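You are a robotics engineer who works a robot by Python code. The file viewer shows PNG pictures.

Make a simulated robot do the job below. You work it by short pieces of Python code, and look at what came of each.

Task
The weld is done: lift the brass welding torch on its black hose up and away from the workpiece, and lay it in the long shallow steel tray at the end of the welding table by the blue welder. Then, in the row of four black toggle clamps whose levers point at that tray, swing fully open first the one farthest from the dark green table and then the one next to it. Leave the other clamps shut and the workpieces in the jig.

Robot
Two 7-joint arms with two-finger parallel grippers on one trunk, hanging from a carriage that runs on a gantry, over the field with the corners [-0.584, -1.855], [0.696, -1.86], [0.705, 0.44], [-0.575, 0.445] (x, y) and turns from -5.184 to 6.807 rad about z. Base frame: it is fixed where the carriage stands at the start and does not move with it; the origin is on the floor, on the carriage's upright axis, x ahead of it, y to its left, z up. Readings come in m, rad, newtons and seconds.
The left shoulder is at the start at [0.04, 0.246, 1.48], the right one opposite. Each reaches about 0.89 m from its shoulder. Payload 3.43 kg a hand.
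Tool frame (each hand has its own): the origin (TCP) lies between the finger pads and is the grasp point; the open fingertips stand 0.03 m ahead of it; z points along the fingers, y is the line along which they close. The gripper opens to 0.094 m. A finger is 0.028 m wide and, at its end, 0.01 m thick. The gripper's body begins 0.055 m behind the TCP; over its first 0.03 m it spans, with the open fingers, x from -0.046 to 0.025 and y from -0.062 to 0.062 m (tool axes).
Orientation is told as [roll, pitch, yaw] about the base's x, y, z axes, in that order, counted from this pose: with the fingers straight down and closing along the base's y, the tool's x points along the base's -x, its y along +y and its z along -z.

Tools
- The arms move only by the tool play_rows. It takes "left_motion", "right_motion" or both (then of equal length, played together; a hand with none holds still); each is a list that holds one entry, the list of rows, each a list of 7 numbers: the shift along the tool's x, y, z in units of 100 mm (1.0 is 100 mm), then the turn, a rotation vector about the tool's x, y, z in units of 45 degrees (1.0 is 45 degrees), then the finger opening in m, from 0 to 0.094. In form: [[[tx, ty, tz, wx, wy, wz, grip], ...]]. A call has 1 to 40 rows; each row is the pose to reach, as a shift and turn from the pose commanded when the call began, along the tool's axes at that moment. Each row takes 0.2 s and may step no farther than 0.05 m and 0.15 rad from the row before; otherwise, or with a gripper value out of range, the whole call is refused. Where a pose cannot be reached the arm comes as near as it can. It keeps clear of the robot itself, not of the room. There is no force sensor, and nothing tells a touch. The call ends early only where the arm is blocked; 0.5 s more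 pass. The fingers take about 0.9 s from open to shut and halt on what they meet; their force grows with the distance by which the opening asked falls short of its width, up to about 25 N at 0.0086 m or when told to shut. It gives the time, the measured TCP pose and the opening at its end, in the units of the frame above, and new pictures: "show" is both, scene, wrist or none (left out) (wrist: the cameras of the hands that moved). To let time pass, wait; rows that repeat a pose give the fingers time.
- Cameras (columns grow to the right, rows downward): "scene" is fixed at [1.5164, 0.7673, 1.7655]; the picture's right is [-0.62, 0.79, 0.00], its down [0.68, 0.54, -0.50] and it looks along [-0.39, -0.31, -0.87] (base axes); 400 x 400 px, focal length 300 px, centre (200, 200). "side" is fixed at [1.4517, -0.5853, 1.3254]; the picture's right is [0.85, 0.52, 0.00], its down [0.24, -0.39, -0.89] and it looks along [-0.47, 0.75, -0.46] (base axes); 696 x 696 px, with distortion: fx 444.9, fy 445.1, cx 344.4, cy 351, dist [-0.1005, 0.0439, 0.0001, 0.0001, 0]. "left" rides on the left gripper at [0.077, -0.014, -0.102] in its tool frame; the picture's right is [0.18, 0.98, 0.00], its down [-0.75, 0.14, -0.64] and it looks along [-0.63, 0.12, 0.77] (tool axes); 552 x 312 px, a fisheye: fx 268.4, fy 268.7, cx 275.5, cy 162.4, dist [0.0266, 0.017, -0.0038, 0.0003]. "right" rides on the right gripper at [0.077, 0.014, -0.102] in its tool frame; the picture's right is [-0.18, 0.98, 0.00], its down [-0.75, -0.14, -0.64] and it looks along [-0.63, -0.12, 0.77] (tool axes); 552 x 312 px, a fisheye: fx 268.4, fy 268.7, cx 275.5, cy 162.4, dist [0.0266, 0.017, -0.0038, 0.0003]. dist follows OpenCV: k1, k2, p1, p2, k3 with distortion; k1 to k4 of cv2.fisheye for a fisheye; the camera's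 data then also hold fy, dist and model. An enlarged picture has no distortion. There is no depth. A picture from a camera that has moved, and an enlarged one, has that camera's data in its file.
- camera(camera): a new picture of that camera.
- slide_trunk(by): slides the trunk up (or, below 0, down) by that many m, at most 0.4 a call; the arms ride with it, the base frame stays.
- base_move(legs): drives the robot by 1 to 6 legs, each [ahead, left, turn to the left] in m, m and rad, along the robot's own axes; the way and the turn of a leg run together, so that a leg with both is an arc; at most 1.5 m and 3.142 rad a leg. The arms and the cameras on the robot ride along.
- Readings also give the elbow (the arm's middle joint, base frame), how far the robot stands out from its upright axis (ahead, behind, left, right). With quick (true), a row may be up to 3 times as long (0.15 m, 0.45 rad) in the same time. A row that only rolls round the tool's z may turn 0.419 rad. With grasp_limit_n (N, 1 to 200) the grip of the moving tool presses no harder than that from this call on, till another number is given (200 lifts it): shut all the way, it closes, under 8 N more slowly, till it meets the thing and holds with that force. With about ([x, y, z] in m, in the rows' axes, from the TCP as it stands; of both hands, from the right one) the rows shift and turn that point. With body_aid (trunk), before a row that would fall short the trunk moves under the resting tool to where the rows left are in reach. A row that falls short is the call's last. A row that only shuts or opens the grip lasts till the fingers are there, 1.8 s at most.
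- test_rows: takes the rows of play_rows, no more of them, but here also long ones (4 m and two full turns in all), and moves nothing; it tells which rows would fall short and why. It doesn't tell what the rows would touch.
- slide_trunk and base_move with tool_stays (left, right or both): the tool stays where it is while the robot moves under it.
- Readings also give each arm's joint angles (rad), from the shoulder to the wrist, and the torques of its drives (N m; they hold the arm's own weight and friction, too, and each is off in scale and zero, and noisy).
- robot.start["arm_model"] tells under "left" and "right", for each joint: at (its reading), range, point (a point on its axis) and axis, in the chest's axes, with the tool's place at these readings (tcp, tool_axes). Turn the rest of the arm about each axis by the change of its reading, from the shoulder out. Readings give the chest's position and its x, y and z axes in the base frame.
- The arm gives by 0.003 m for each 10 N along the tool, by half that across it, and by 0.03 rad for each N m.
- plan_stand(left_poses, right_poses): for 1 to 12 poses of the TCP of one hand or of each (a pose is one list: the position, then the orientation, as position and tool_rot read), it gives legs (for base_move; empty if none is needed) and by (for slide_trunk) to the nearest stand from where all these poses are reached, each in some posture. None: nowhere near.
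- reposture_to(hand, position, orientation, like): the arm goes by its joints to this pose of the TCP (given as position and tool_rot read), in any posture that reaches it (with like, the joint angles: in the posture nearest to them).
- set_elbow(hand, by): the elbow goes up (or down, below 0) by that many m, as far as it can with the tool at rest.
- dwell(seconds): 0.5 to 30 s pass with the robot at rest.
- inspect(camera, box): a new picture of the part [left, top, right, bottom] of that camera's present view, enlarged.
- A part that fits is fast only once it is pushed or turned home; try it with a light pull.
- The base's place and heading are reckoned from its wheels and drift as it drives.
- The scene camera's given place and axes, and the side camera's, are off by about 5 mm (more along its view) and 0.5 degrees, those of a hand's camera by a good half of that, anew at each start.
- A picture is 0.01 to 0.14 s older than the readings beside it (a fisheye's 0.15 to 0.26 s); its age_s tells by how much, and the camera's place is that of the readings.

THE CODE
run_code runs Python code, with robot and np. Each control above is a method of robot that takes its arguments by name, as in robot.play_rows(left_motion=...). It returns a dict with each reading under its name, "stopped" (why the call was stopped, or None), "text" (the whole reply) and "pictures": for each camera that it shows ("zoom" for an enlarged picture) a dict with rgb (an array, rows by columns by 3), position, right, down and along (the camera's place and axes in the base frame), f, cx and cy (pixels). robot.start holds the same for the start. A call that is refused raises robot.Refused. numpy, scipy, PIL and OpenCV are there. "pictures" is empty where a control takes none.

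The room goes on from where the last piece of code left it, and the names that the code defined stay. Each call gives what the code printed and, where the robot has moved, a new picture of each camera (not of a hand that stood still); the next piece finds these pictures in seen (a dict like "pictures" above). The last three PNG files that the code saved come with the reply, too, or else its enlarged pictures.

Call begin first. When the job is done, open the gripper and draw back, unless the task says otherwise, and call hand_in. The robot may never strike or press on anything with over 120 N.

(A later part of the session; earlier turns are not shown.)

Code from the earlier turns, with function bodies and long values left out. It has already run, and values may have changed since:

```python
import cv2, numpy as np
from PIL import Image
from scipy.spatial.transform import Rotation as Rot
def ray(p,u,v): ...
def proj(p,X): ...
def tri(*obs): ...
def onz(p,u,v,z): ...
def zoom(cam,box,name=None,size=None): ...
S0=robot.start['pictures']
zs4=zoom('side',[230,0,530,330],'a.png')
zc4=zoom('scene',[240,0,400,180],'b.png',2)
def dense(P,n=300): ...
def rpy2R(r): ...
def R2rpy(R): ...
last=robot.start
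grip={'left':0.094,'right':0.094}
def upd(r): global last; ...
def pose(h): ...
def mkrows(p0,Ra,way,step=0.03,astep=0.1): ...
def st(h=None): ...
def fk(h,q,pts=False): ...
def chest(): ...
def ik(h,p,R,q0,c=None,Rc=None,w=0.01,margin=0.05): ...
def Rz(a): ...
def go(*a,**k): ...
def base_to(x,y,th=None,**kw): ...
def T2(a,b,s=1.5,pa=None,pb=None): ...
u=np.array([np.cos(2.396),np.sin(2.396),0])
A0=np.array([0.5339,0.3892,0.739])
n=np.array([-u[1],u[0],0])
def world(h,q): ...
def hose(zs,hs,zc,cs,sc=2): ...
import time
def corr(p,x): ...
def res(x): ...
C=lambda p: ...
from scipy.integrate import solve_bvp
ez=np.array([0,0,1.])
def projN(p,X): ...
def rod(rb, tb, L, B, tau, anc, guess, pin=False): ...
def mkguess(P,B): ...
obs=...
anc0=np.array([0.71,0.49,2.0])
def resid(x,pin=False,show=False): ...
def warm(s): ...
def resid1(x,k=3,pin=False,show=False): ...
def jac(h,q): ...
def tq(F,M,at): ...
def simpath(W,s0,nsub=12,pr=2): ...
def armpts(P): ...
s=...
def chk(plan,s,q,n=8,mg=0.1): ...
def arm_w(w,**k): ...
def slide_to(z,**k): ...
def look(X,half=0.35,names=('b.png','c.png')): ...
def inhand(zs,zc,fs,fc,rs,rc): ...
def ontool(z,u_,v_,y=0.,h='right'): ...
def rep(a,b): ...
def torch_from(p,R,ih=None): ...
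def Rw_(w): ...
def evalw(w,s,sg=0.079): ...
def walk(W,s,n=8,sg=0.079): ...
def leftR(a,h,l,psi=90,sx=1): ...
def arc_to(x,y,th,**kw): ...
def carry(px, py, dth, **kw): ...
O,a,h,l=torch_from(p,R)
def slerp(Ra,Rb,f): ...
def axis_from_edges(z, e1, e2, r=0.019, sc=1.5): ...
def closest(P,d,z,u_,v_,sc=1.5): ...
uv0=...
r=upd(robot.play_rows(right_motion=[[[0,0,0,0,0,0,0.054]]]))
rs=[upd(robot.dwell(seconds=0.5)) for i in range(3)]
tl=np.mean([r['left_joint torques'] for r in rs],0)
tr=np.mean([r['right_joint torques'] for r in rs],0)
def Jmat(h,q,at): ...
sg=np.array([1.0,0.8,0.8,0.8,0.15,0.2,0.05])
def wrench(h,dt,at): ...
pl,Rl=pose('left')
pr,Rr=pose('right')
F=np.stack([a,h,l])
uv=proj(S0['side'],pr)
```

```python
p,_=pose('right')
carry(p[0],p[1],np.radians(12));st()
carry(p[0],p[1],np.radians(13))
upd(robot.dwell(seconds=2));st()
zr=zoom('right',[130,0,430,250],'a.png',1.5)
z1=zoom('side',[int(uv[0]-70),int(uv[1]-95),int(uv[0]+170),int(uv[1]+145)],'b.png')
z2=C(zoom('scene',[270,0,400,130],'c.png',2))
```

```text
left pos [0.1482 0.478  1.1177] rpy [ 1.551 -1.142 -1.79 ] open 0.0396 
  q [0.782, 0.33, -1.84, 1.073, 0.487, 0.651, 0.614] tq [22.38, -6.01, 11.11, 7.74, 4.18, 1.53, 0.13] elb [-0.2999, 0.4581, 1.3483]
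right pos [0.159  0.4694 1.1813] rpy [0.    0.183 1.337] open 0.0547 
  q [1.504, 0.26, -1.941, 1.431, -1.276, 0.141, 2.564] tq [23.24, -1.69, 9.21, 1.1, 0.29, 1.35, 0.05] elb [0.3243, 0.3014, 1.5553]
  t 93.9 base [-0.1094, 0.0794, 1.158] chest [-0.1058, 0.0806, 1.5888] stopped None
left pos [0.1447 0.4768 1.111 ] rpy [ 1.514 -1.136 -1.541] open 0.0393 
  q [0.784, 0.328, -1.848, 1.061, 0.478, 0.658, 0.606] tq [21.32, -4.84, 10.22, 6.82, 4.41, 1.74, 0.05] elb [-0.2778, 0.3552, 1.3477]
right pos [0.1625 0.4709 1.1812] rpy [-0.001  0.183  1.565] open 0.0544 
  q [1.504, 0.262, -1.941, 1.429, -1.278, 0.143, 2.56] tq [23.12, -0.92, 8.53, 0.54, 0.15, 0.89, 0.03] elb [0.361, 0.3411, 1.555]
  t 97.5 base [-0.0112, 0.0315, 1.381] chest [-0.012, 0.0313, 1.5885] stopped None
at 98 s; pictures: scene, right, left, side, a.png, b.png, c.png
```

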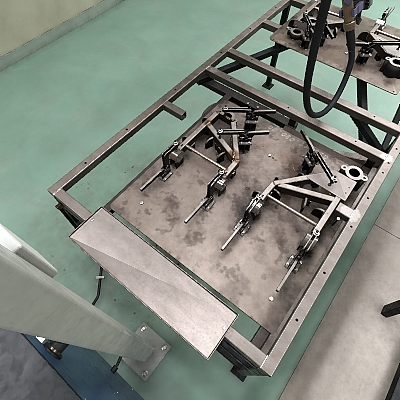

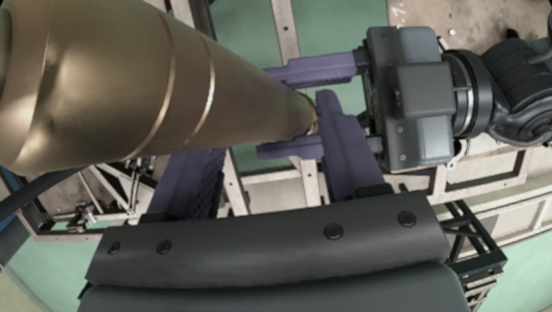

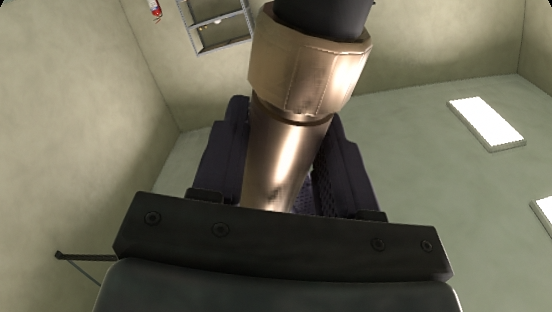

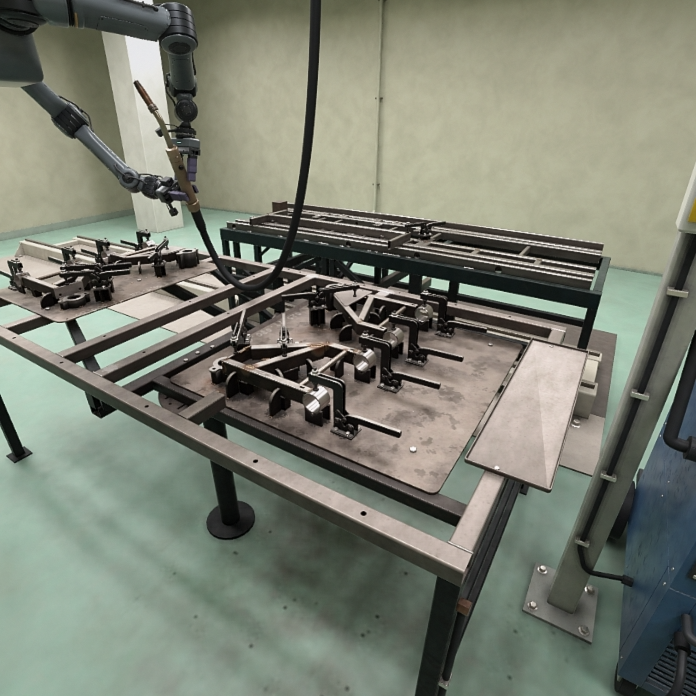

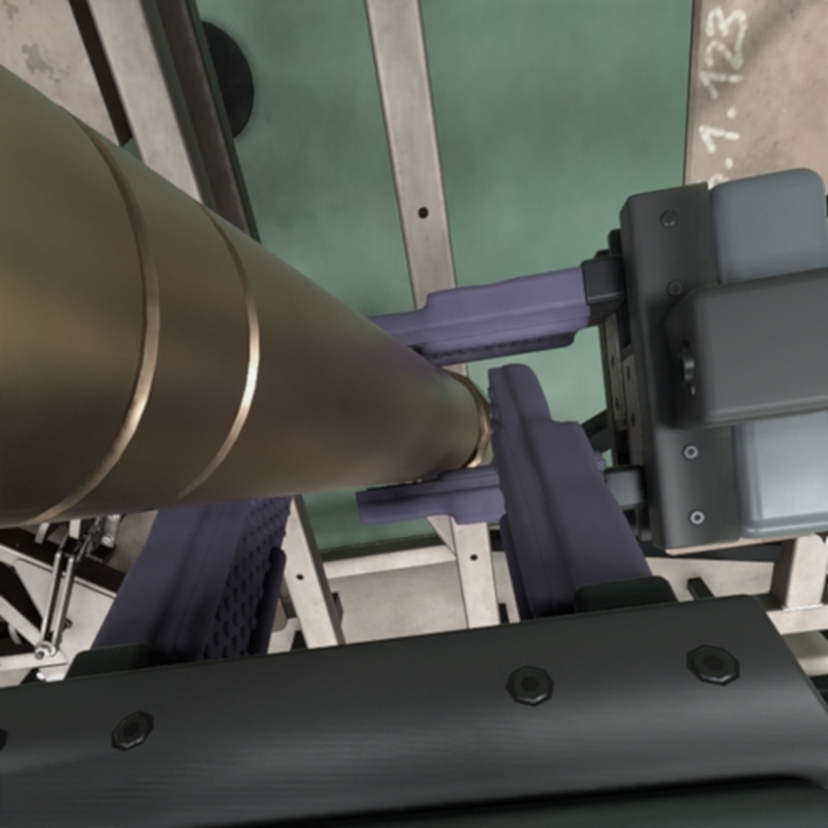

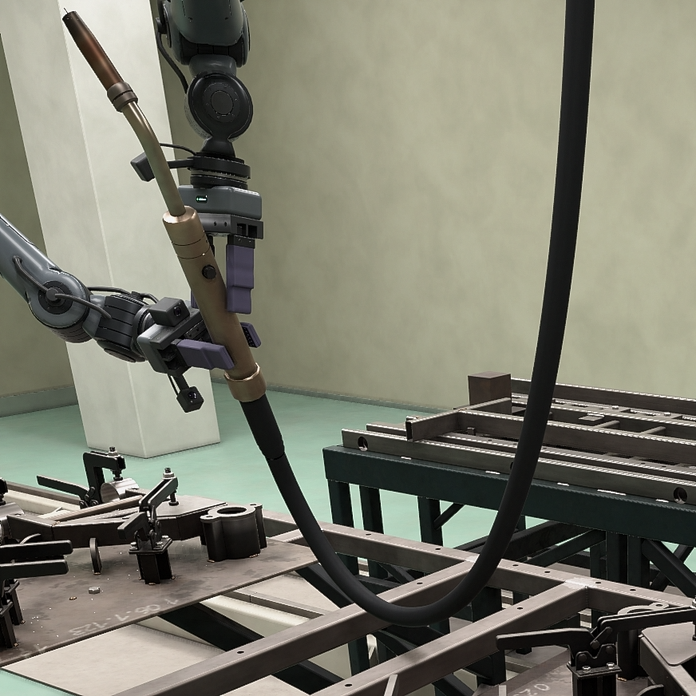

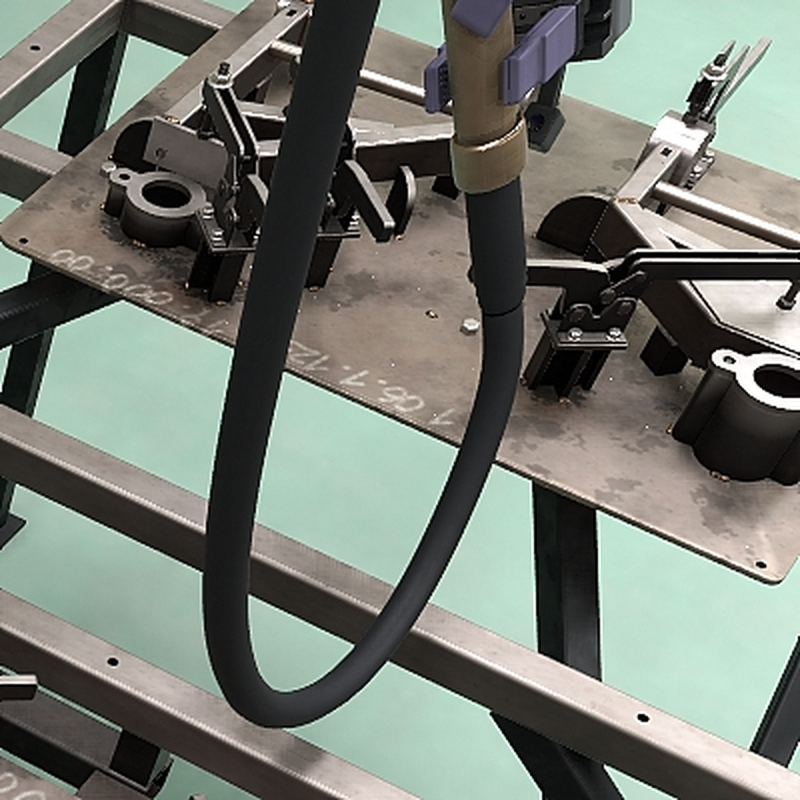

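```python
pl,Rl=pose('left');pr,Rr=pose('right')
Pq,dq=axis_from_edges(zr,((78,118),(400,338)),((40,523),(440,476)),r=0.019)
if dq[2]>0: dq=-dq
print('R cam: dir in R',Rr.T@dq,'in L',Rl.T@dq,'world',dq)
for t in(0,0.05,0.1,0.15,0.2): X=Pq+t*dq;print(t,Rr.T@(X-pr),Rl.T@(X-pl))
nut=tri((z1,246,386),(z2,489/2,160/2));bt_=tri((z1,274,455),(z2,500/2,310/2));print(nut,bt_,Rl.T@(nut[0]-pl),Rl.T@(bt_[0]-pl))
zl=zoom('left',[170,0,410,240],'a.png',1.5)
z3=zoom('side',[int(uv0[0]-50),int(uv0[1]-35),int(uv0[0]+45),int(uv0[1]+60)],'b.png')
```

```text
R cam: dir in R [-0.5693  0.1907  0.7997] in L [ 0.9845 -0.0033 -0.1752] world [-0.1875  0.4153 -0.8901]
0 [ 0.09   -0.0317 -0.0805] [-0.1846 -0.0013  0.0467]
0.05 [ 0.0615 -0.0222 -0.0405] [-0.1354 -0.0014  0.038 ]
0.1 [ 0.033  -0.0126 -0.0005] [-0.0861 -0.0016  0.0292]
0.15 [ 0.0046 -0.0031  0.0395] [-0.0369 -0.0018  0.0205]
0.2 [-0.0239  0.0064  0.0794] [ 0.0123 -0.0019  0.0117]
(array([0.1516, 0.5018, 1.0609]), [0.0022, 0.0022]) (array([0.132 , 0.5476, 0.9628]), [0.0034, 0.0034]) [0.0559 0.0018 0.0075] [ 0.1644  0.0015 -0.0106]
at 98 s; pictures: a.png, b.png
```

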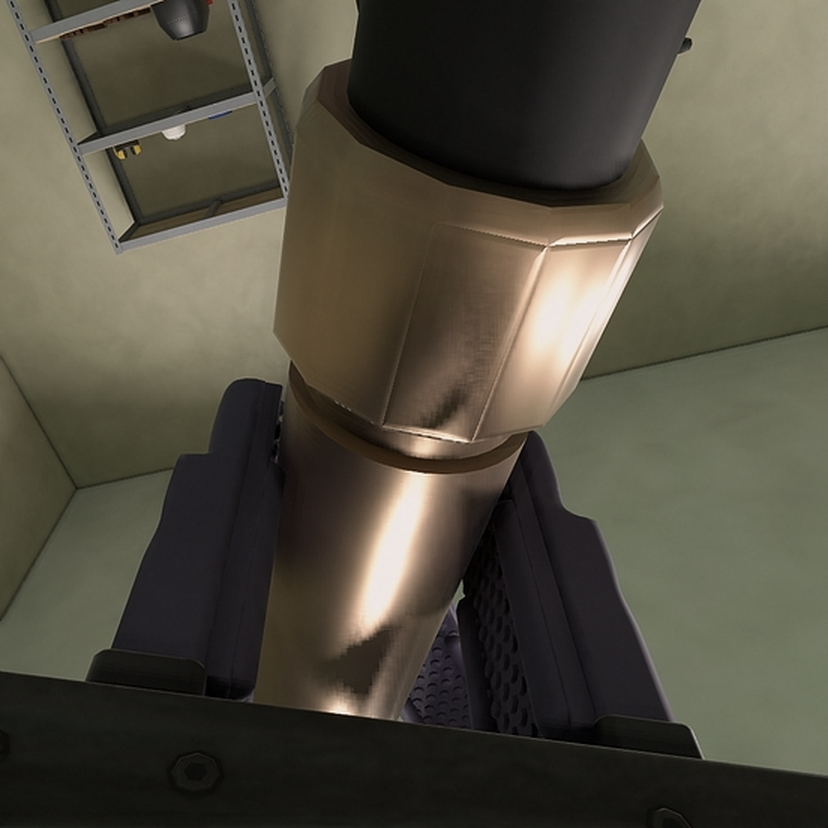

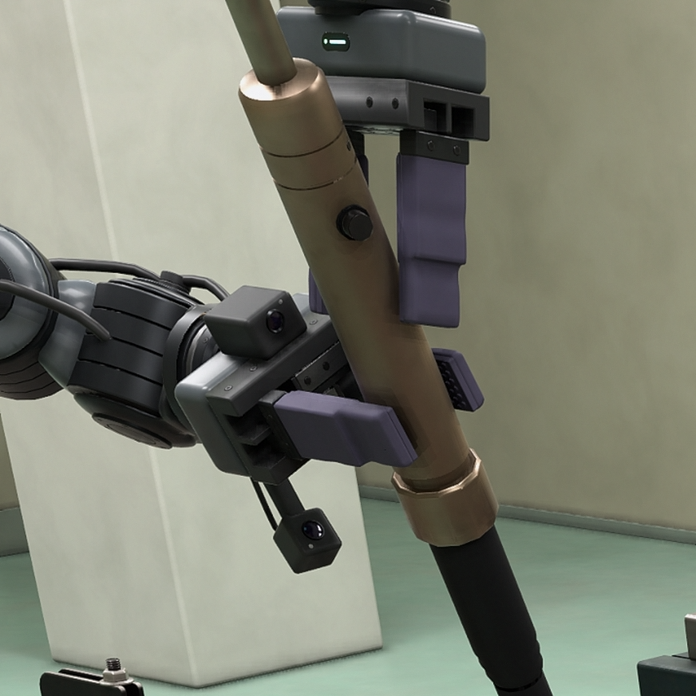

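```python
aL=np.array([0.985,0,-0.172]);aL/=np.linalg.norm(aL);OL=np.array([0,0,0.0155])-0.129*aL
def torchL():
    pl,Rl=pose('left');a=Rl@aL;h=Rl[:,1];return pl+Rl@OL,a,h,np.cross(h,a)
O,a,h,l=torchL();print(O,a,h,l)
print('check in R',Rr.T@(O+0.09*a-pr),Rr.T@(O-0.0*a-pr))
def rgrasp(c,rel,zc):
    r=np.radians(rel);zt=-np.cos(r)*h+np.sin(r)*a;return O+c*a-zc*zt,np.stack([np.cross(l,zt),l,zt],1)
for rel in(45,40,35,30):
    P_,R_=rgrasp(0.089,rel,0.004);q,e1,e2=ik('right',P_,R_,last['right_joint angles'],margin=0.05);print(rel,P_,R2rpy(R_),q.round(2),round(e1,4),round(e2,4))
    go('right',way=[(rgrasp(0.085,rel,0.035)[0],R_,0.064),(P_,R_,0.056)],test=True,step=0.008,astep=0.04)
```

```text
[0.184  0.4225 1.2254] [-0.1843  0.4185 -0.8893] [0.0298 0.9068 0.4205] [-0.9824 -0.051   0.1796]
check in R [ 0.004  -0.0049  0.0372] [ 0.0555 -0.0218 -0.0346]
45 [0.1682 0.4611 1.1499] [0.1915 0.3379 1.6869] [ 1.43  0.25 -1.98  1.24 -1.24  0.37  2.29] 0.0 0.0001
every row is in reach
40 [0.1681 0.4614 1.1498] [0.1983 0.4235 1.7051] [ 1.43  0.17 -2.03  1.11 -1.3   0.49  2.22] 0.0 0.0002
every row is in reach
35 [0.1681 0.4617 1.1496] [0.2071 0.509  1.7247] [ 1.44  0.06 -2.14  0.96 -1.34  0.66  2.13] 0.0 0.0003
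every row is in reach
30 [0.168  0.462  1.1494] [0.2185 0.5943 1.7464] [ 1.49 -0.07 -2.44  0.89 -1.2   0.98  2.17] 0.0001 0.0005
every row is in reach
at 98 s; pictures: scene, side
```

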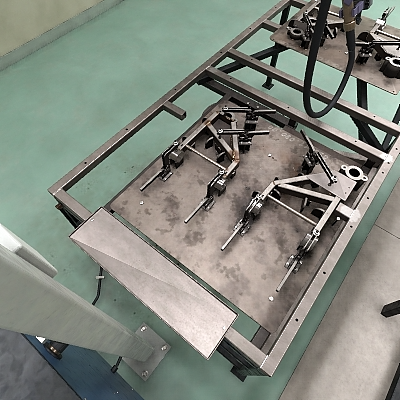

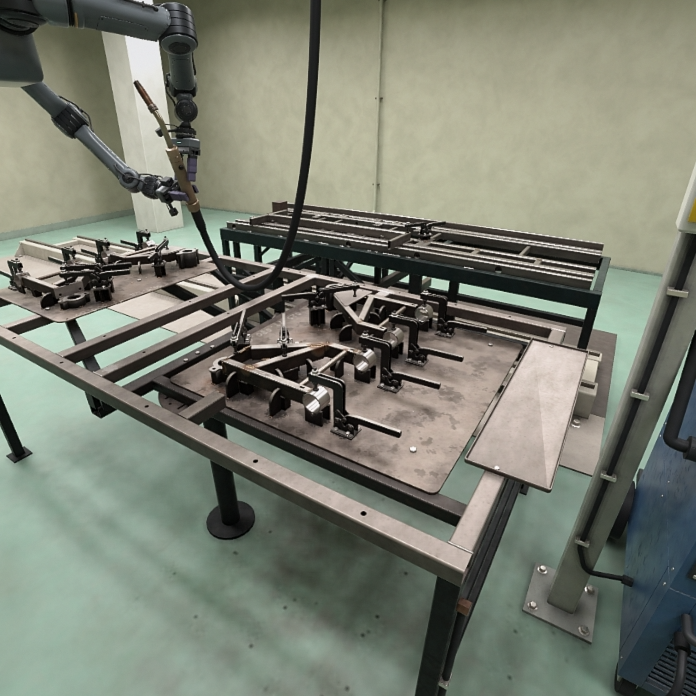

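```python
P_,R_=rgrasp(0.088,33,0.005)
R1=Rr@Rot.from_rotvec([0,0,0]).as_matrix()
R1=Rot.from_rotvec(Rr[:,1]*np.radians(11)).as_matrix()@Rr
print(R2rpy(R1))
P1=O+0.085*a-0.03*R1[:,2]+0.002*l
P2=rgrasp(0.086,33,0.022)[0]
go('right',way=[(P1,R1,0.06),(P2,R_,0.06)],step=0.008,astep=0.04)
st()
zr=zoom('right',[130,0,430,250],'a.png',1.5)
z3=zoom('side',[int(uv0[0]-50),int(uv0[1]-35),int(uv0[0]+45),int(uv0[1]+60)],'b.png')
```

```text
[-0.0011  0.375   1.5648]
left pos [0.1466 0.4763 1.1118] rpy [ 1.508 -1.133 -1.531] open 0.0393 
  q [0.789, 0.33, -1.852, 1.068, 0.478, 0.649, 0.607] tq [22.0, -4.19, 10.91, 7.26, 4.52, 1.79, 0.09] elb [-0.2838, 0.3565, 1.3483]
right pos [0.1688 0.4709 1.1659] rpy [0.207 0.542 1.73 ] open 0.0603 
  q [1.511, -0.002, -2.302, 0.948, -1.271, 0.848, 2.164] tq [24.8, -0.11, 4.57, -3.1, -0.47, 0.78, 0.04] elb [0.2762, 0.3611, 1.5443]
  t 100.5 base [-0.0112, 0.0315, 1.381] chest [-0.0123, 0.0308, 1.5872] stopped None
at 101 s; pictures: scene, right, side, a.png, b.png
```

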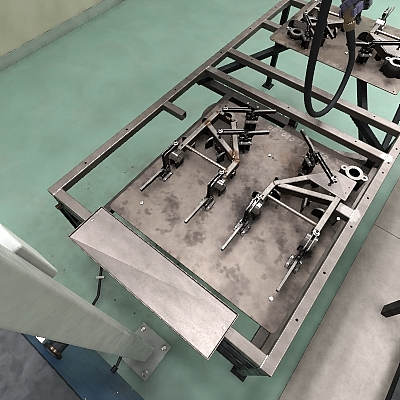

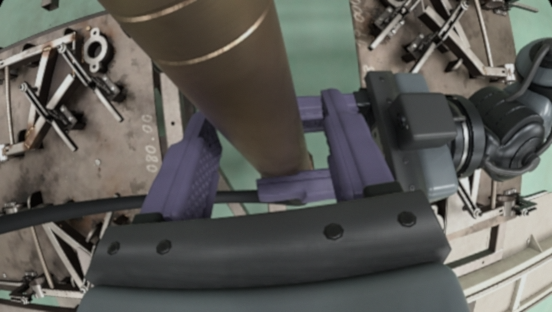

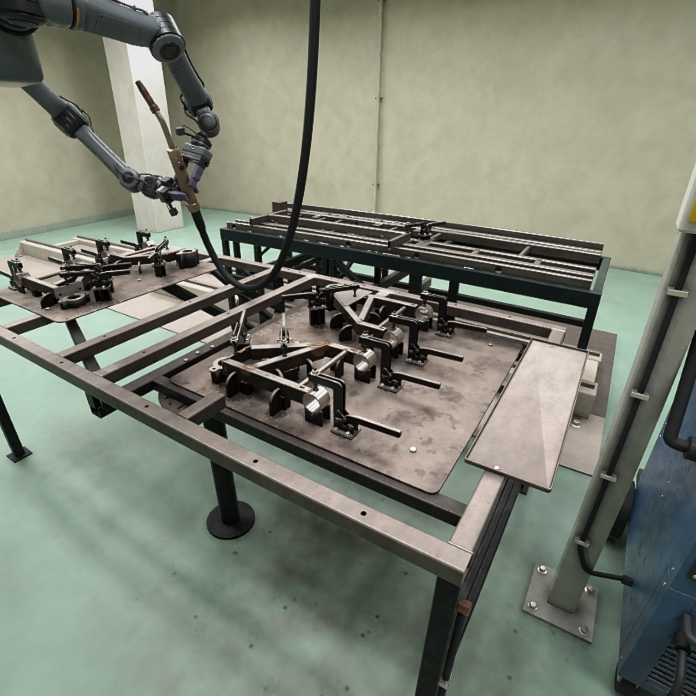

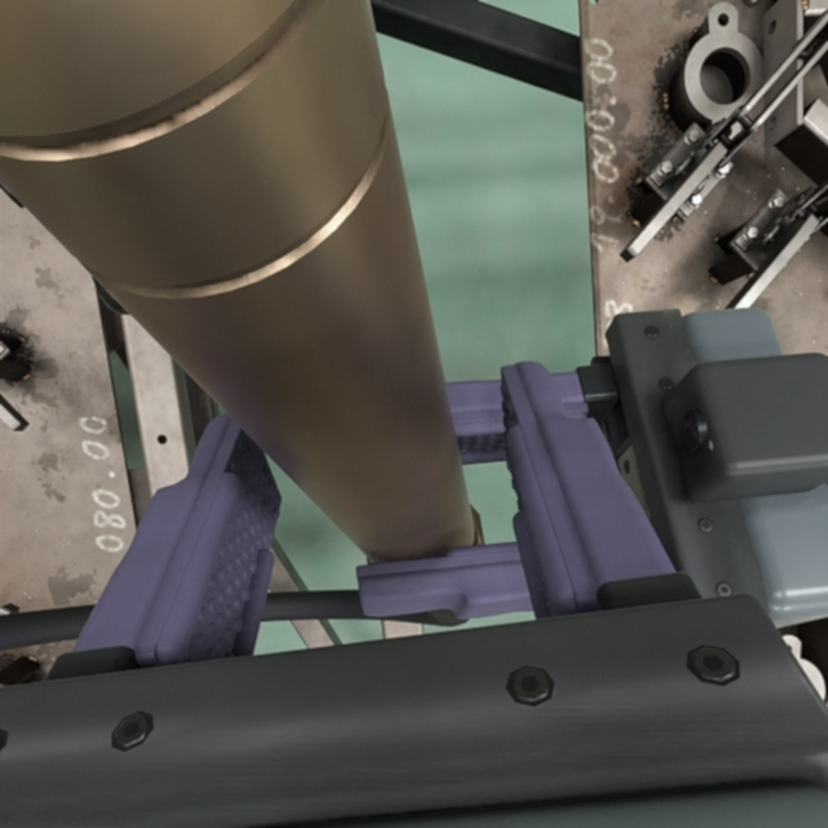

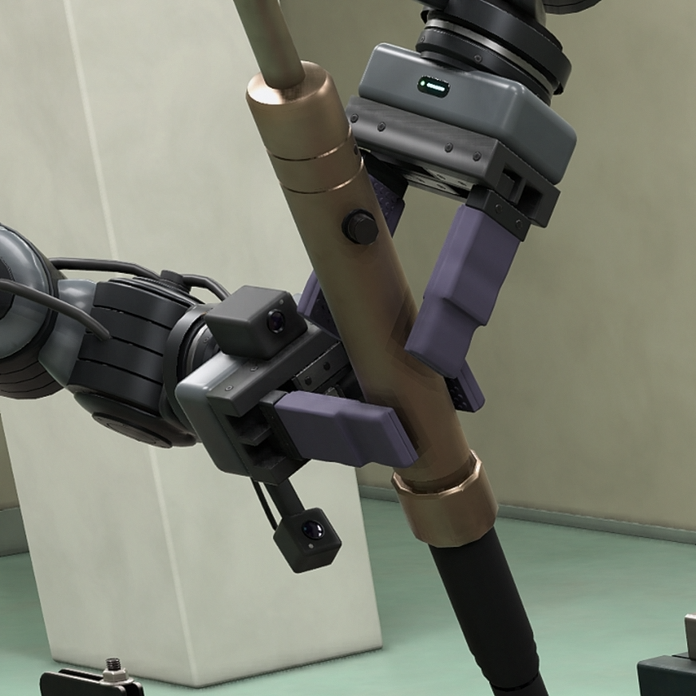

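```python
def axisR(z,e1,e2,h='right',r=0.019):
    p,R=pose(h);Pq,dq=axis_from_edges(z,e1,e2,r=r);d=R.T@dq;P=R.T@(Pq-p)
    if d[0]>0:d=-d
    P=P-d*P[0]/d[0];print('axis at x=0',P,'dir',d,'rel %.1f lat %.1f'%(np.degrees(np.arctan2(d[2],-d[0])),np.degrees(np.arcsin(d[1]))));return P,d
P0,d0=axisR(zr,((100,283),(365,552)),((390,100),(470,505)))
pr,Rr=pose('right');a2=Rr@d0;l2=np.cross(h,a2);l2/=np.linalg.norm(l2);h2=np.cross(a2,l2)
r_=np.radians(33);zt=-np.cos(r_)*h2+np.sin(r_)*a2;Rn=np.stack([np.cross(l2,zt),l2,zt],1)
Xc=pr+Rr@P0;print('along',(Xc-O)@a,'shift',Rot.from_matrix(Rr.T@Rn).as_rotvec())
Xc=Xc+a2*(0.088-(Xc-O)@a)
go('right',Xc-0.005*zt,Rn,g=0.056,step=0.005,astep=0.02);st()
zr=zoom('right',[130,0,430,250],'a.png',1.5)
z3=zoom('side',[int(uv0[0]-50),int(uv0[1]-35),int(uv0[0]+45),int(uv0[1]+60)],'b.png')
```

```text
axis at x=0 [ 0.     -0.0033  0.0211] dir [-0.835   0.0246  0.5497] rel 33.4 lat 1.4
along 0.08742533103274949 shift [-0.0142  0.0063 -0.0201]
left pos [0.1466 0.4764 1.1118] rpy [ 1.506 -1.133 -1.531] open 0.0393 
  q [0.789, 0.33, -1.852, 1.068, 0.478, 0.649, 0.607] tq [21.96, -4.07, 10.67, 7.26, 4.54, 1.96, 0.2] elb [-0.2838, 0.3565, 1.3483]
right pos [0.171  0.4625 1.1512] rpy [0.24  0.549 1.754] open 0.0564 
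  q [1.482, 0.014, -2.297, 0.948, -1.253, 0.84, 2.147] tq [24.82, -0.39, 4.39, -2.83, -0.42, 0.89, 0.01] elb [0.2833, 0.3594, 1.5375]
  t 102.1 base [-0.0112, 0.0315, 1.381] chest [-0.0122, 0.0308, 1.5872] stopped None
at 102 s; pictures: scene, right, side, a.png, b.png
```

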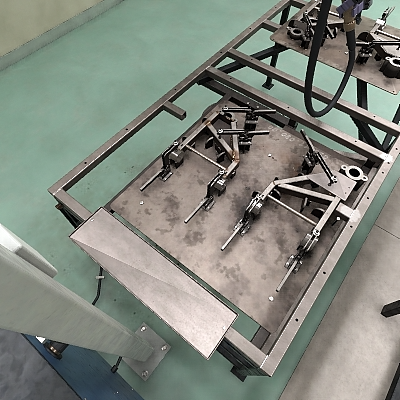

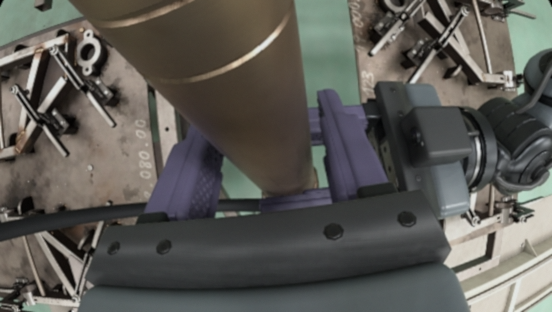

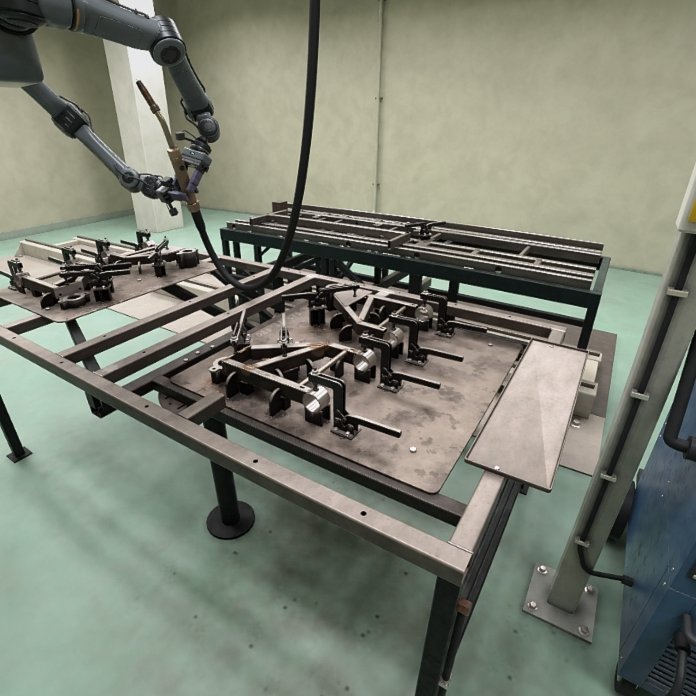

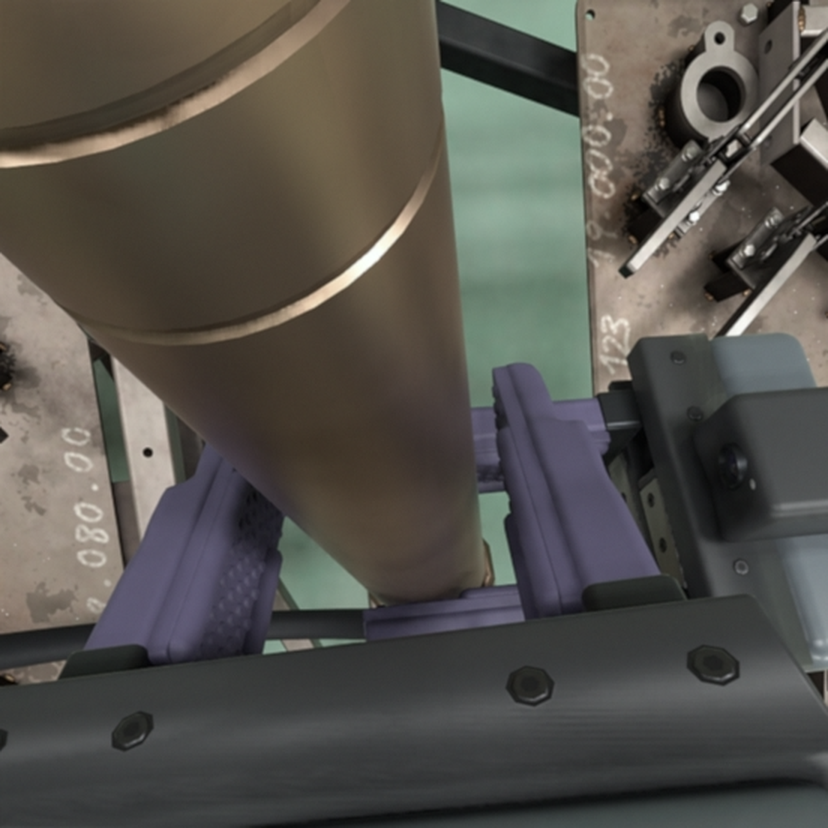

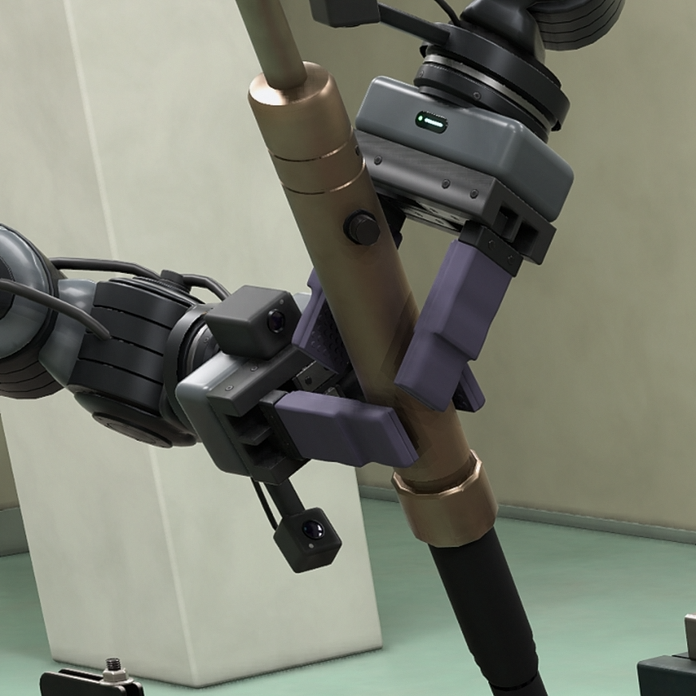

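```python
P0,d0=axisR(zr,((80,325),(368,590)),((442,100),(483,580)))
r=upd(robot.play_rows(right_motion=[[[0,0,0,0,0,0,0.0]]]));grip['right']=0.0
upd(robot.dwell(seconds=0.5));st()
zr=zoom('right',[130,0,430,250],'a.png',1.5)
z3=zoom('side',[int(uv0[0]-50),int(uv0[1]-35),int(uv0[0]+45),int(uv0[1]+60)],'b.png')
```

```text
axis at x=0 [ 0.     -0.0011  0.0061] dir [-0.8406 -0.0007  0.5416] rel 32.8 lat -0.0
left pos [0.1471 0.4763 1.1118] rpy [ 1.508 -1.135 -1.531] open 0.0393 
  q [0.789, 0.328, -1.852, 1.066, 0.478, 0.648, 0.607] tq [21.88, -3.33, 10.84, 6.26, 4.7, 2.01, 0.12] elb [-0.2832, 0.3548, 1.3483]
right pos [0.1714 0.4622 1.1528] rpy [0.244 0.542 1.76 ] open 0.0439 
  q [1.484, 0.024, -2.285, 0.963, -1.248, 0.824, 2.15] tq [24.44, 0.26, 3.35, -3.55, -0.69, 0.23, 0.05] elb [0.286, 0.3593, 1.5386]
  t 103.8 base [-0.0112, 0.0315, 1.381] chest [-0.0122, 0.0308, 1.5872] stopped None
at 104 s; pictures: scene, right, side, a.png, b.png
```

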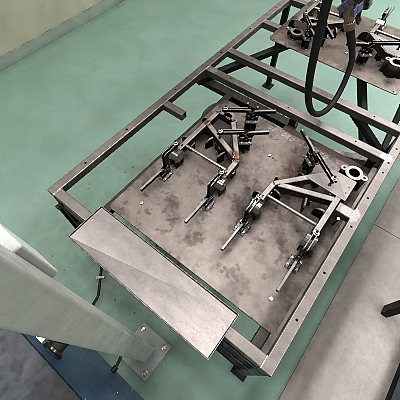

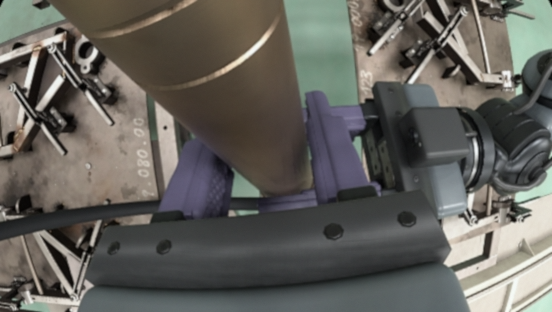

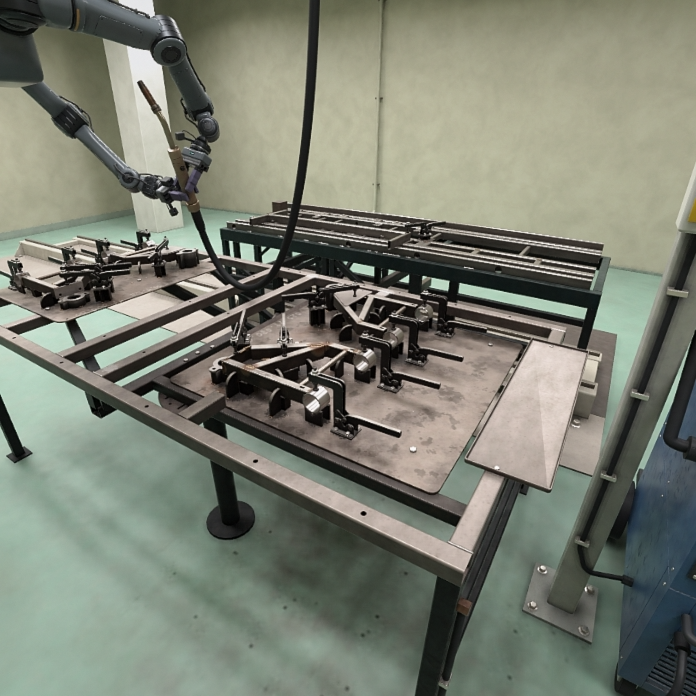

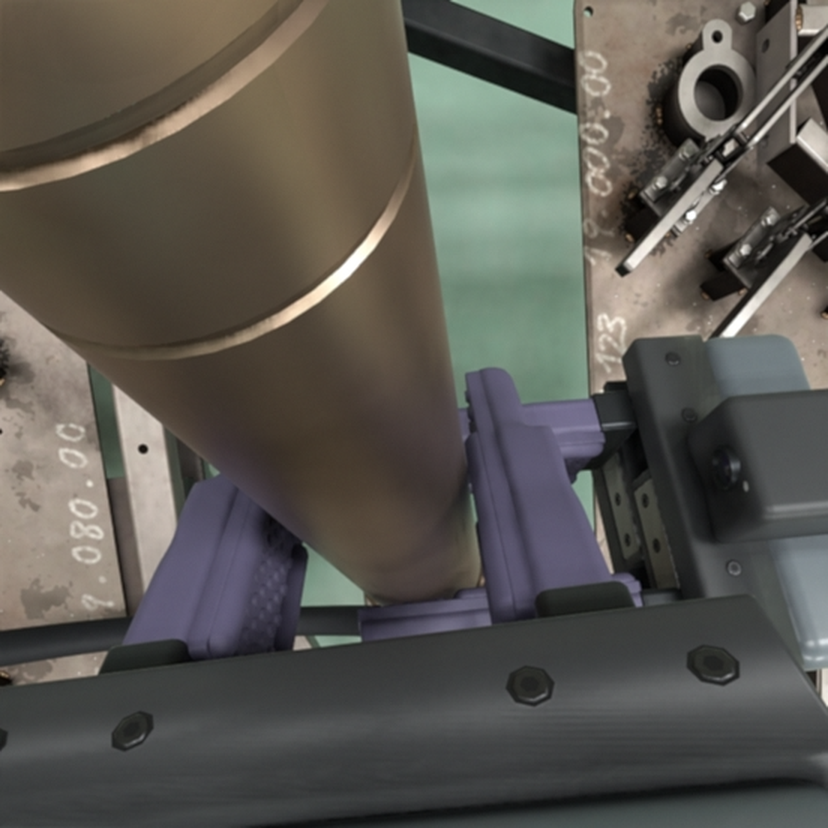

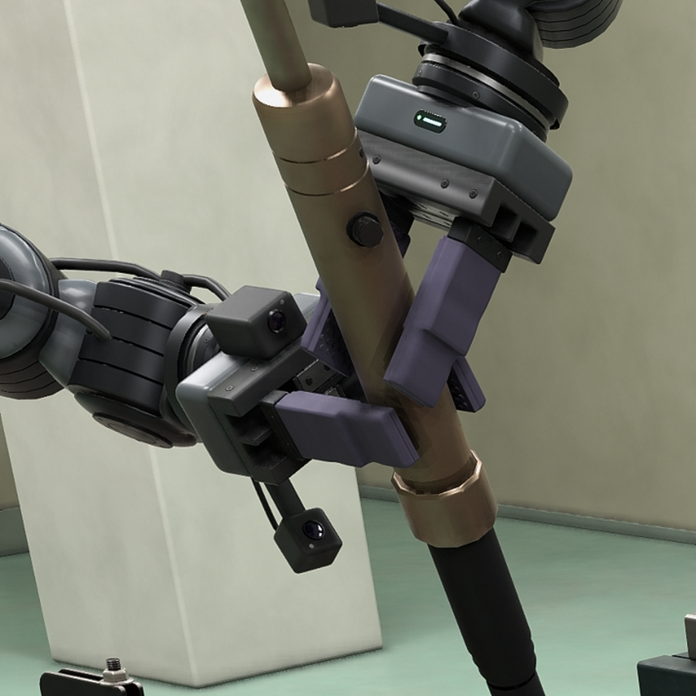

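```python
def camfor(X,half):
    out=[]
    for cam in('side','scene'):
        P=S0[cam];uv_=proj(P,X);hh=half*P['f']/np.linalg.norm(np.array(X)-P['position']);N=P['rgb'].shape[0];c=np.clip(uv_,hh,N-hh)
        z=zoom(cam,[int(c[0]-hh),int(c[1]-hh),int(c[0]+hh),int(c[1]+hh)]);out.append(C(z) if cam=='scene' else z)
    return out
k4=camfor([0.45,0.55,0.98],0.35);k5=camfor([0.35,0.55,1.03],0.38)
def fr(O,a,h,l): return (O+0.288*a,np.stack([h,l,a],1))   # boot end and frame (d1,d2,d3)
def frR(p,rpy,P,s,rel): return fr(*torch_from(np.array(p),rpy2R(rpy),dict(P=np.array(P),s=s,rel=rel)))
def frL(p,rpy,lat,z0):
    R=rpy2R(rpy);aa=np.array([np.cos(np.radians(lat)),0,-np.sin(np.radians(lat))]);a=R@aa;h=R[:,1]
    return fr(np.array(p)+R@(np.array([0,0,z0])-0.129*aa),a,h,np.cross(h,a))
hf=lambda L_:np.array(L_)/2
D={}
D[0]=(fr(A0,u,ez,n),[(zs4,[(221,0),(228,200),(236,350),(241,480),(236,550),(215,578),(180,592),(120,604)]),(C(zc4),hf([(545,0),(520,170),(505,330),(508,470),(530,570),(570,640),(620,665),(645,630),(600,570),(530,525)]))])
D[2]=(frR((0.47,0.449,0.8986),(0,-0.005,2.398),(0.014,0,0.013),0.077,17),obs[2])
D[3]=(frR((0.4692,0.4486,1.0269),(0,-0.005,2.39),(0.014,0,0.009),0.070,45),obs[3])
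D[4]=(frR((0.3386,0.4712,1.0847),(0.001,0.111,2.13),(0.014,0,0.012),0.069,49.4),[(k4[0],[(586,0),(594,200),(590,350),(572,440),(530,500),(470,527),(410,530),(340,508),(285,468)]),(k4[1],hf([(470,0),(435,200),(408,420),(406,600),(425,690),(465,730),(497,690),(502,580),(485,460)])),(S0['side'],[(325,0),(333,100)])])
D[5]=(frR((0.2006,0.5016,1.14),(0.004,0.153,1.744),(0.014,0,0.012),0.068,51.5),[(k5[0],[(616,0),(613,250),(598,410),(570,505),(530,558),(478,574),(420,560),(360,510),(315,457)]),(k5[1],hf([(455,0),(410,200),(380,400),(375,550),(395,625),(437,652),(490,625),(540,540),(568,430)])),(S0['side'],[(321.5,0),(324,90)])])
D[7]=(frL((0.1507,0.4812,1.1169),(1.552,-1.144,-1.998),8,0.013),[(z1,[(587,0),(576,200),(555,370),(522,500),(480,595),(432,635),(385,620),(350,560),(322,498)]),(z2,hf([(262,0),(185,220),(120,470),(100,620),(115,695),(170,718),(260,690),(370,595),(450,470),(480,390)])),(S0['side'],[(317,0)])])
D[8]=(frL((0.1447,0.4768,1.111),(1.514,-1.136,-1.541),10,0.0155),[(z1,[(580,0),(566,200),(545,380),(512,505),(470,585),(415,613),(365,598),(315,535)]),(z2,hf([(340,0),(285,220),(238,470),(227,610),(245,685),(280,707),(340,675),(420,560),(480,440),(500,370)])),(S0['side'],[(315,0)])])
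for k in D: print(k,D[k][0][0],[ (projN(p,D[k][0][0][None])[0]*(2 if i==1 else 1)).round() for i,(p,_) in enumerate(D[k][1][:2])])
hose(z1,[(580,0),(566,200),(545,380),(512,505),(470,585),(415,613),(365,598),(315,535),(274,455)],z2,[(285,220),(238,470),(227,610),(245,685),(280,707),(340,675),(420,560),(480,440)])
Image.fromarray(z2['rgb']).save('a.png')
```

```text
0 [0.3223 0.5846 0.739 ] [array([ 90., 624.]), array([451., 515.])]
2 [0.3315 0.5764 0.8248] [array([254., 260.]), array([517., 389.])]
3 [0.3662 0.5449 0.8645] [array([256., 377.]), array([491., 366.])]
4 [0.2812 0.5626 0.8933] [array([251., 419.]), array([462., 390.])]
5 [0.1838 0.5935 0.9392] [array([289., 420.]), array([576., 314.])]
7 [0.1695 0.5444 0.9736] [array([292., 453.]), array([482., 314.])]
8 [0.1306 0.543  0.9693] [array([272., 453.]), array([500., 293.])]
(285, 220) [(array([564., 228.]), array([0.642, 0.523, 1.258]))]
(238, 470) [(array([545., 380.]), array([0.602, 0.533, 1.103])), (array([324., 550.]), array([0.303, 0.455, 0.885]))]
(227, 610) [(array([516., 492.]), array([0.545, 0.543, 0.97 ])), (array([379., 606.]), array([0.347, 0.496, 0.808]))]
(245, 685) [(array([487., 564.]), array([0.478, 0.558, 0.868])), (array([437., 607.]), array([0.403, 0.542, 0.803]))]
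(280, 707) [(array([470., 585.]), array([0.433, 0.577, 0.827])), (array([466., 589.]), array([0.426, 0.576, 0.821]))]
(340, 675) [(array([502., 532.]), array([0.463, 0.61 , 0.895])), (array([406., 613.]), array([0.304, 0.585, 0.764]))]
(420, 560) [(array([536., 424.]), array([0.511, 0.63 , 1.031])), (array([342., 577.]), array([0.19 , 0.584, 0.796]))]
(480, 440) [(array([552., 340.]), array([0.538, 0.633, 1.13 ])), (array([307., 521.]), array([0.141, 0.578, 0.871]))]
at 104 s; pictures: a.png
```

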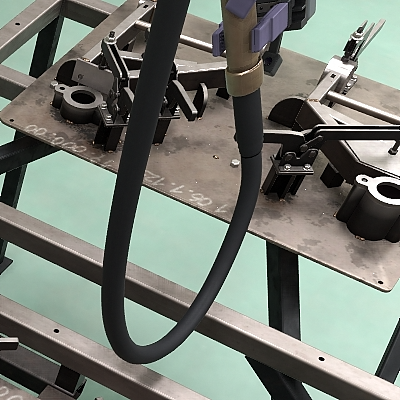

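```python
KN=np.array([0,0.1,0.2,0.32,0.45,0.6,0.85,1.2,1.7])
def q2R(q):
    w,x,y,z=q/np.sqrt((q*q).sum(0))
    return np.array([[1-2*(y*y+z*z),2*(x*y-z*w),2*(x*z+y*w)],[2*(x*y+z*w),1-2*(x*x+z*z),2*(y*z-x*w)],[2*(x*z-y*w),2*(y*z+x*w),1-2*(x*x+y*y)]])
def R2q(R): q=Rot.from_matrix(R).as_quat();return np.r_[q[3],q[:3]]
def rod2(rb,Fb,P,g,tol=2e-2):
    L,B,Cc,anc,phi,k1,k2=P['L'],P['B'],P['C'],P['anc'],P['phi'],P['k1'],P['k2']
    q0=R2q(Fb)
    if q0@g[1][3:7,0]<0:q0=-q0
    def f(s,y,p):
        q=y[3:7];R=q2R(q);m=y[7:10];ml=np.einsum('jin,jn->in',R,m)
        k=np.array([ml[0]/B+np.interp(s*L,KN,k1),ml[1]/B+np.interp(s*L,KN,k2),ml[2]/(B*Cc)])
        w,x,yy,z=q;dq=0.5*np.array([-x*k[0]-yy*k[1]-z*k[2],w*k[0]+yy*k[2]-z*k[1],w*k[1]-x*k[2]+z*k[0],w*k[2]+x*k[1]-yy*k[0]])
        t=R[:,2];n2=p[2]+s*L
        return L*np.vstack([t,dq,-(t[1]*n2-t[2]*p[1]),-(t[2]*p[0]-t[0]*n2),-(t[0]*p[1]-t[1]*p[0])])
    def bc(a,b,p):
        R=q2R(b[3:7]);tw=b[9] if phi is None else b[6]*np.cos(phi/2)-b[3]*np.sin(phi/2)
        return np.r_[a[:3]-rb,a[3:7]-q0,b[:3]-anc,R[:2,2],tw]
    return solve_bvp(f,bc,g[0],g[1],p=g[2],tol=tol,max_nodes=200)
SS=np.r_[np.linspace(0,0.5,34),np.linspace(0.53,1,12)]
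def warm2(s): return (SS,s.sol(SS),s.p)
def guess2(Pts,Fb,B):
    from scipy.interpolate import CubicSpline
    Pts=np.array(Pts,float);d=np.r_[0,np.cumsum(np.linalg.norm(np.diff(Pts,axis=0),axis=1))]
    cs=CubicSpline(d,Pts,bc_type=((1,Fb[:,2]),(1,ez)));x=SS*d[-1];t=cs(x,1);t/=np.linalg.norm(t,axis=1)[:,None]
    R=Fb;Q=[R2q(R)];K=[np.zeros(3)]
    for i in range(1,len(x)):
        v=np.cross(R[:,2],t[i]);ang=np.arcsin(np.linalg.norm(v));v=v/max(np.linalg.norm(v),1e-9)*ang
        K.append(R.T@v/(x[i]-x[i-1]));R=Rot.from_rotvec(v).as_matrix()@R;q=R2q(R);Q.append(q*np.sign(q@Q[-1]))
    return (SS,np.vstack([cs(x).T,np.array(Q).T,np.zeros((3,len(x)))]),np.array([0,0,-0.2])),np.array(K),x
g0,K0,x0=guess2([D[0][0][0],(0.29,0.65,0.735),(0.318,0.73,0.742),(0.385,0.79,0.755),(0.488,0.79,0.80),(0.56,0.745,0.875),(0.604,0.695,0.959),(0.634,0.647,1.059),(0.657,0.607,1.176),(0.682,0.558,1.377),(0.70,0.51,1.7),anc0],D[0][0][1],0.016)
k1=np.interp(KN,x0,np.convolve(K0[:,0],np.ones(3)/3,'same'));k2=np.interp(KN,x0,np.convolve(K0[:,1],np.ones(3)/3,'same'));print(k1,k2,x0[-1],g0[1][3:7,-1])
phi0=2*np.arctan2(g0[1][6,-1],g0[1][3,-1])
P0_=dict(L=x0[-1],B=0.016,C=0.8,anc=anc0,phi=phi0,k1=k1,k2=k2)
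def errs(s,ob):
    X=s.sol(np.linspace(0,1,800))[:3].T;r=[]
    for p,pts in ob:
        uv_=projN(p,X)
        for q in pts:
            d=np.linalg.norm(uv_-q,axis=1);i=min(d.argmin(),len(d)-2);tt=uv_[i+1]-uv_[i];tt/=np.linalg.norm(tt)
            r.append(((q[0]-uv_[i,0])*tt[1]-(q[1]-uv_[i,1])*tt[0])/p['f']*1.4)
    return np.array(r)
def cont(s,Fa,Fb_,P,nn=5):
    for f in np.linspace(0,1,nn+1)[1:]:
        s2=rod2(Fa[0]+(Fb_[0]-Fa[0])*f,slerp(Fa[1],Fb_[1],f),P,warm2(s))
        if not s2.success: print('fail at',f);return s
        s=s2
    return s
t0=time.time()
s=rod2(*D[0][0],P0_,g0);print(s.success,time.time()-t0);S2={0:s};ks=list(D)
for ka,kb in zip(ks[:-1],ks[1:]): S2[kb]=cont(S2[ka],D[ka][0],D[kb][0],P0_)
for k in ks: print(k,np.sqrt(np.mean(errs(S2[k],D[k][1])**2)).round(4),S2[k].p,S2[k].y[7:,0])
print(time.time()-t0)
```

```text
Traceback (most recent call last):
  File "code61", line 31, in <module>
    g0,K0,x0=guess2([D[0][0][0],(0.29,0.65,0.735),(0.318,0.73,0.742),(0.385,0.79,0.755),(0.488,0.79,0.80),(0.56,0.745,0.875),(0.604,0.695,0.959),(0.634,0.647,1.059),(0.657,0.607,1.176),(0.682,0.558,1.377),(0.70,0.51,1.7),anc0],D[0][0][1],0.016)
             ~~~~~~^^^^^^^^^^^^^^^^^^^^^^^^^^^^^^^^^^^^^^^^^^^^^^^^^^^^^^^^^^^^^^^^^^^^^^^^^^^^^^^^^^^^^^^^^^^^^^^^^^^^^^^^^^^^^^^^^^^^^^^^^^^^^^^^^^^^^^^^^^^^^^^^^^^^^^^^^^^^^^^^^^^^^^^^^^^^^^^^^^^^^^^^^^^^^^^^^^^^^^^^^^^^^^^^^^^^^^^^^^^^^^^^^
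  File "code61", line 26, in guess2
    R=Fb;Q=[R2q(R)];K=[np.zeros(3)]
            ~~~^^^
  File "code61", line 5, in R2q
    def R2q(R): q=Rot.from_matrix(R).as_quat();return np.r_[q[3],q[:3]]
                  ~~~~~~~~~~~~~~~^^^
ValueError: Non-positive determinant (left-handed or null coordinate frame) in rotation matrix 0: [[ 0.     -0.6784 -0.7347]
 [ 0.     -0.7347  0.6784]
 [ 1.      0.      0.    ]].
at 104 s; pictures: none, as the robot has not moved
```

```python
def fr(O,a,h,l): return (O+0.288*a,np.stack([l,h,a],1))
for k in D: D[k]=((D[k][0][0],D[k][0][1][:,[1,0,2]]),D[k][1])
g0,K0,x0=guess2([D[0][0][0],(0.29,0.65,0.735),(0.318,0.73,0.742),(0.385,0.79,0.755),(0.488,0.79,0.80),(0.56,0.745,0.875),(0.604,0.695,0.959),(0.634,0.647,1.059),(0.657,0.607,1.176),(0.682,0.558,1.377),(0.70,0.51,1.7),anc0],D[0][0][1],0.016)
k1=np.interp(KN,x0,np.convolve(K0[:,0],np.ones(3)/3,'same'));k2=np.interp(KN,x0,np.convolve(K0[:,1],np.ones(3)/3,'same'));print(k1,k2,x0[-1],g0[1][3:7,-1])
phi0=2*np.arctan2(g0[1][6,-1],g0[1][3,-1])
P0_=dict(L=x0[-1],B=0.016,C=0.8,anc=anc0,phi=phi0,k1=k1,k2=k2)
def errs(s,ob):
    X=s.sol(np.linspace(0,1,800))[:3].T;r=[]
    for p,pts in ob:
        uv_=projN(p,X)
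        for q in pts:
            d=np.linalg.norm(uv_-q,axis=1);i=min(d.argmin(),len(d)-2);tt=uv_[i+1]-uv_[i];tt/=np.linalg.norm(tt)
            r.append(((q[0]-uv_[i,0])*tt[1]-(q[1]-uv_[i,1])*tt[0])/p['f']*1.4)
    return np.array(r)
def cont(s,Fa,Fb_,P,nn=5):
    for f in np.linspace(0,1,nn+1)[1:]:
        s2=rod2(Fa[0]+(Fb_[0]-Fa[0])*f,slerp(Fa[1],Fb_[1],f),P,warm2(s))
        if not s2.success: print('fail at',f);return s
        s=s2
    return s
t0=time.time()
s=rod2(*D[0][0],P0_,g0);print(s.success,time.time()-t0);S2={0:s};ks=list(D)
for ka,kb in zip(ks[:-1],ks[1:]): S2[kb]=cont(S2[ka],D[ka][0],D[kb][0],P0_)
for k in ks: print(k,np.sqrt(np.mean(errs(S2[k],D[k][1])**2)).round(4),S2[k].p,S2[k].y[7:,0])
print(time.time()-t0)
```

```text
[ 0.9013 -2.034  -0.8956 -4.0127 -2.8494 -1.6137 -0.4645 -0.2052 -0.2274] [ -3.3301 -10.1892  -5.2635  -4.8618  -1.0611   0.4307   0.425    0.2499
   0.2894] 1.6588267359862452 [ 0.7644 -0.      0.      0.6447]
True 0.014176130294799805
0 0.0243 [ 0.0992 -0.1279 -0.2289] [-0.0226 -0.0098 -0.0379]
2 0.0238 [ 0.0576 -0.1106 -0.3366] [-0.0385 -0.0028 -0.0335]
3 0.0268 [ 0.0224 -0.0989 -0.389 ] [-0.0345  0.0088 -0.0294]
4 0.0294 [ 0.0431 -0.0861 -0.3923] [-0.0258  0.0198 -0.0294]
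5 0.0216 [ 0.0661 -0.0659 -0.4142] [-0.016   0.0305 -0.0223]
7 0.0189 [ 0.0567 -0.015  -0.4312] [0.0017 0.0311 0.0007]
8 0.0172 [ 0.1053 -0.0479 -0.3889] [-0.0093  0.0148 -0.0174]
0.2911264896392822
at 104 s; pictures: none, as the robot has not moved
```

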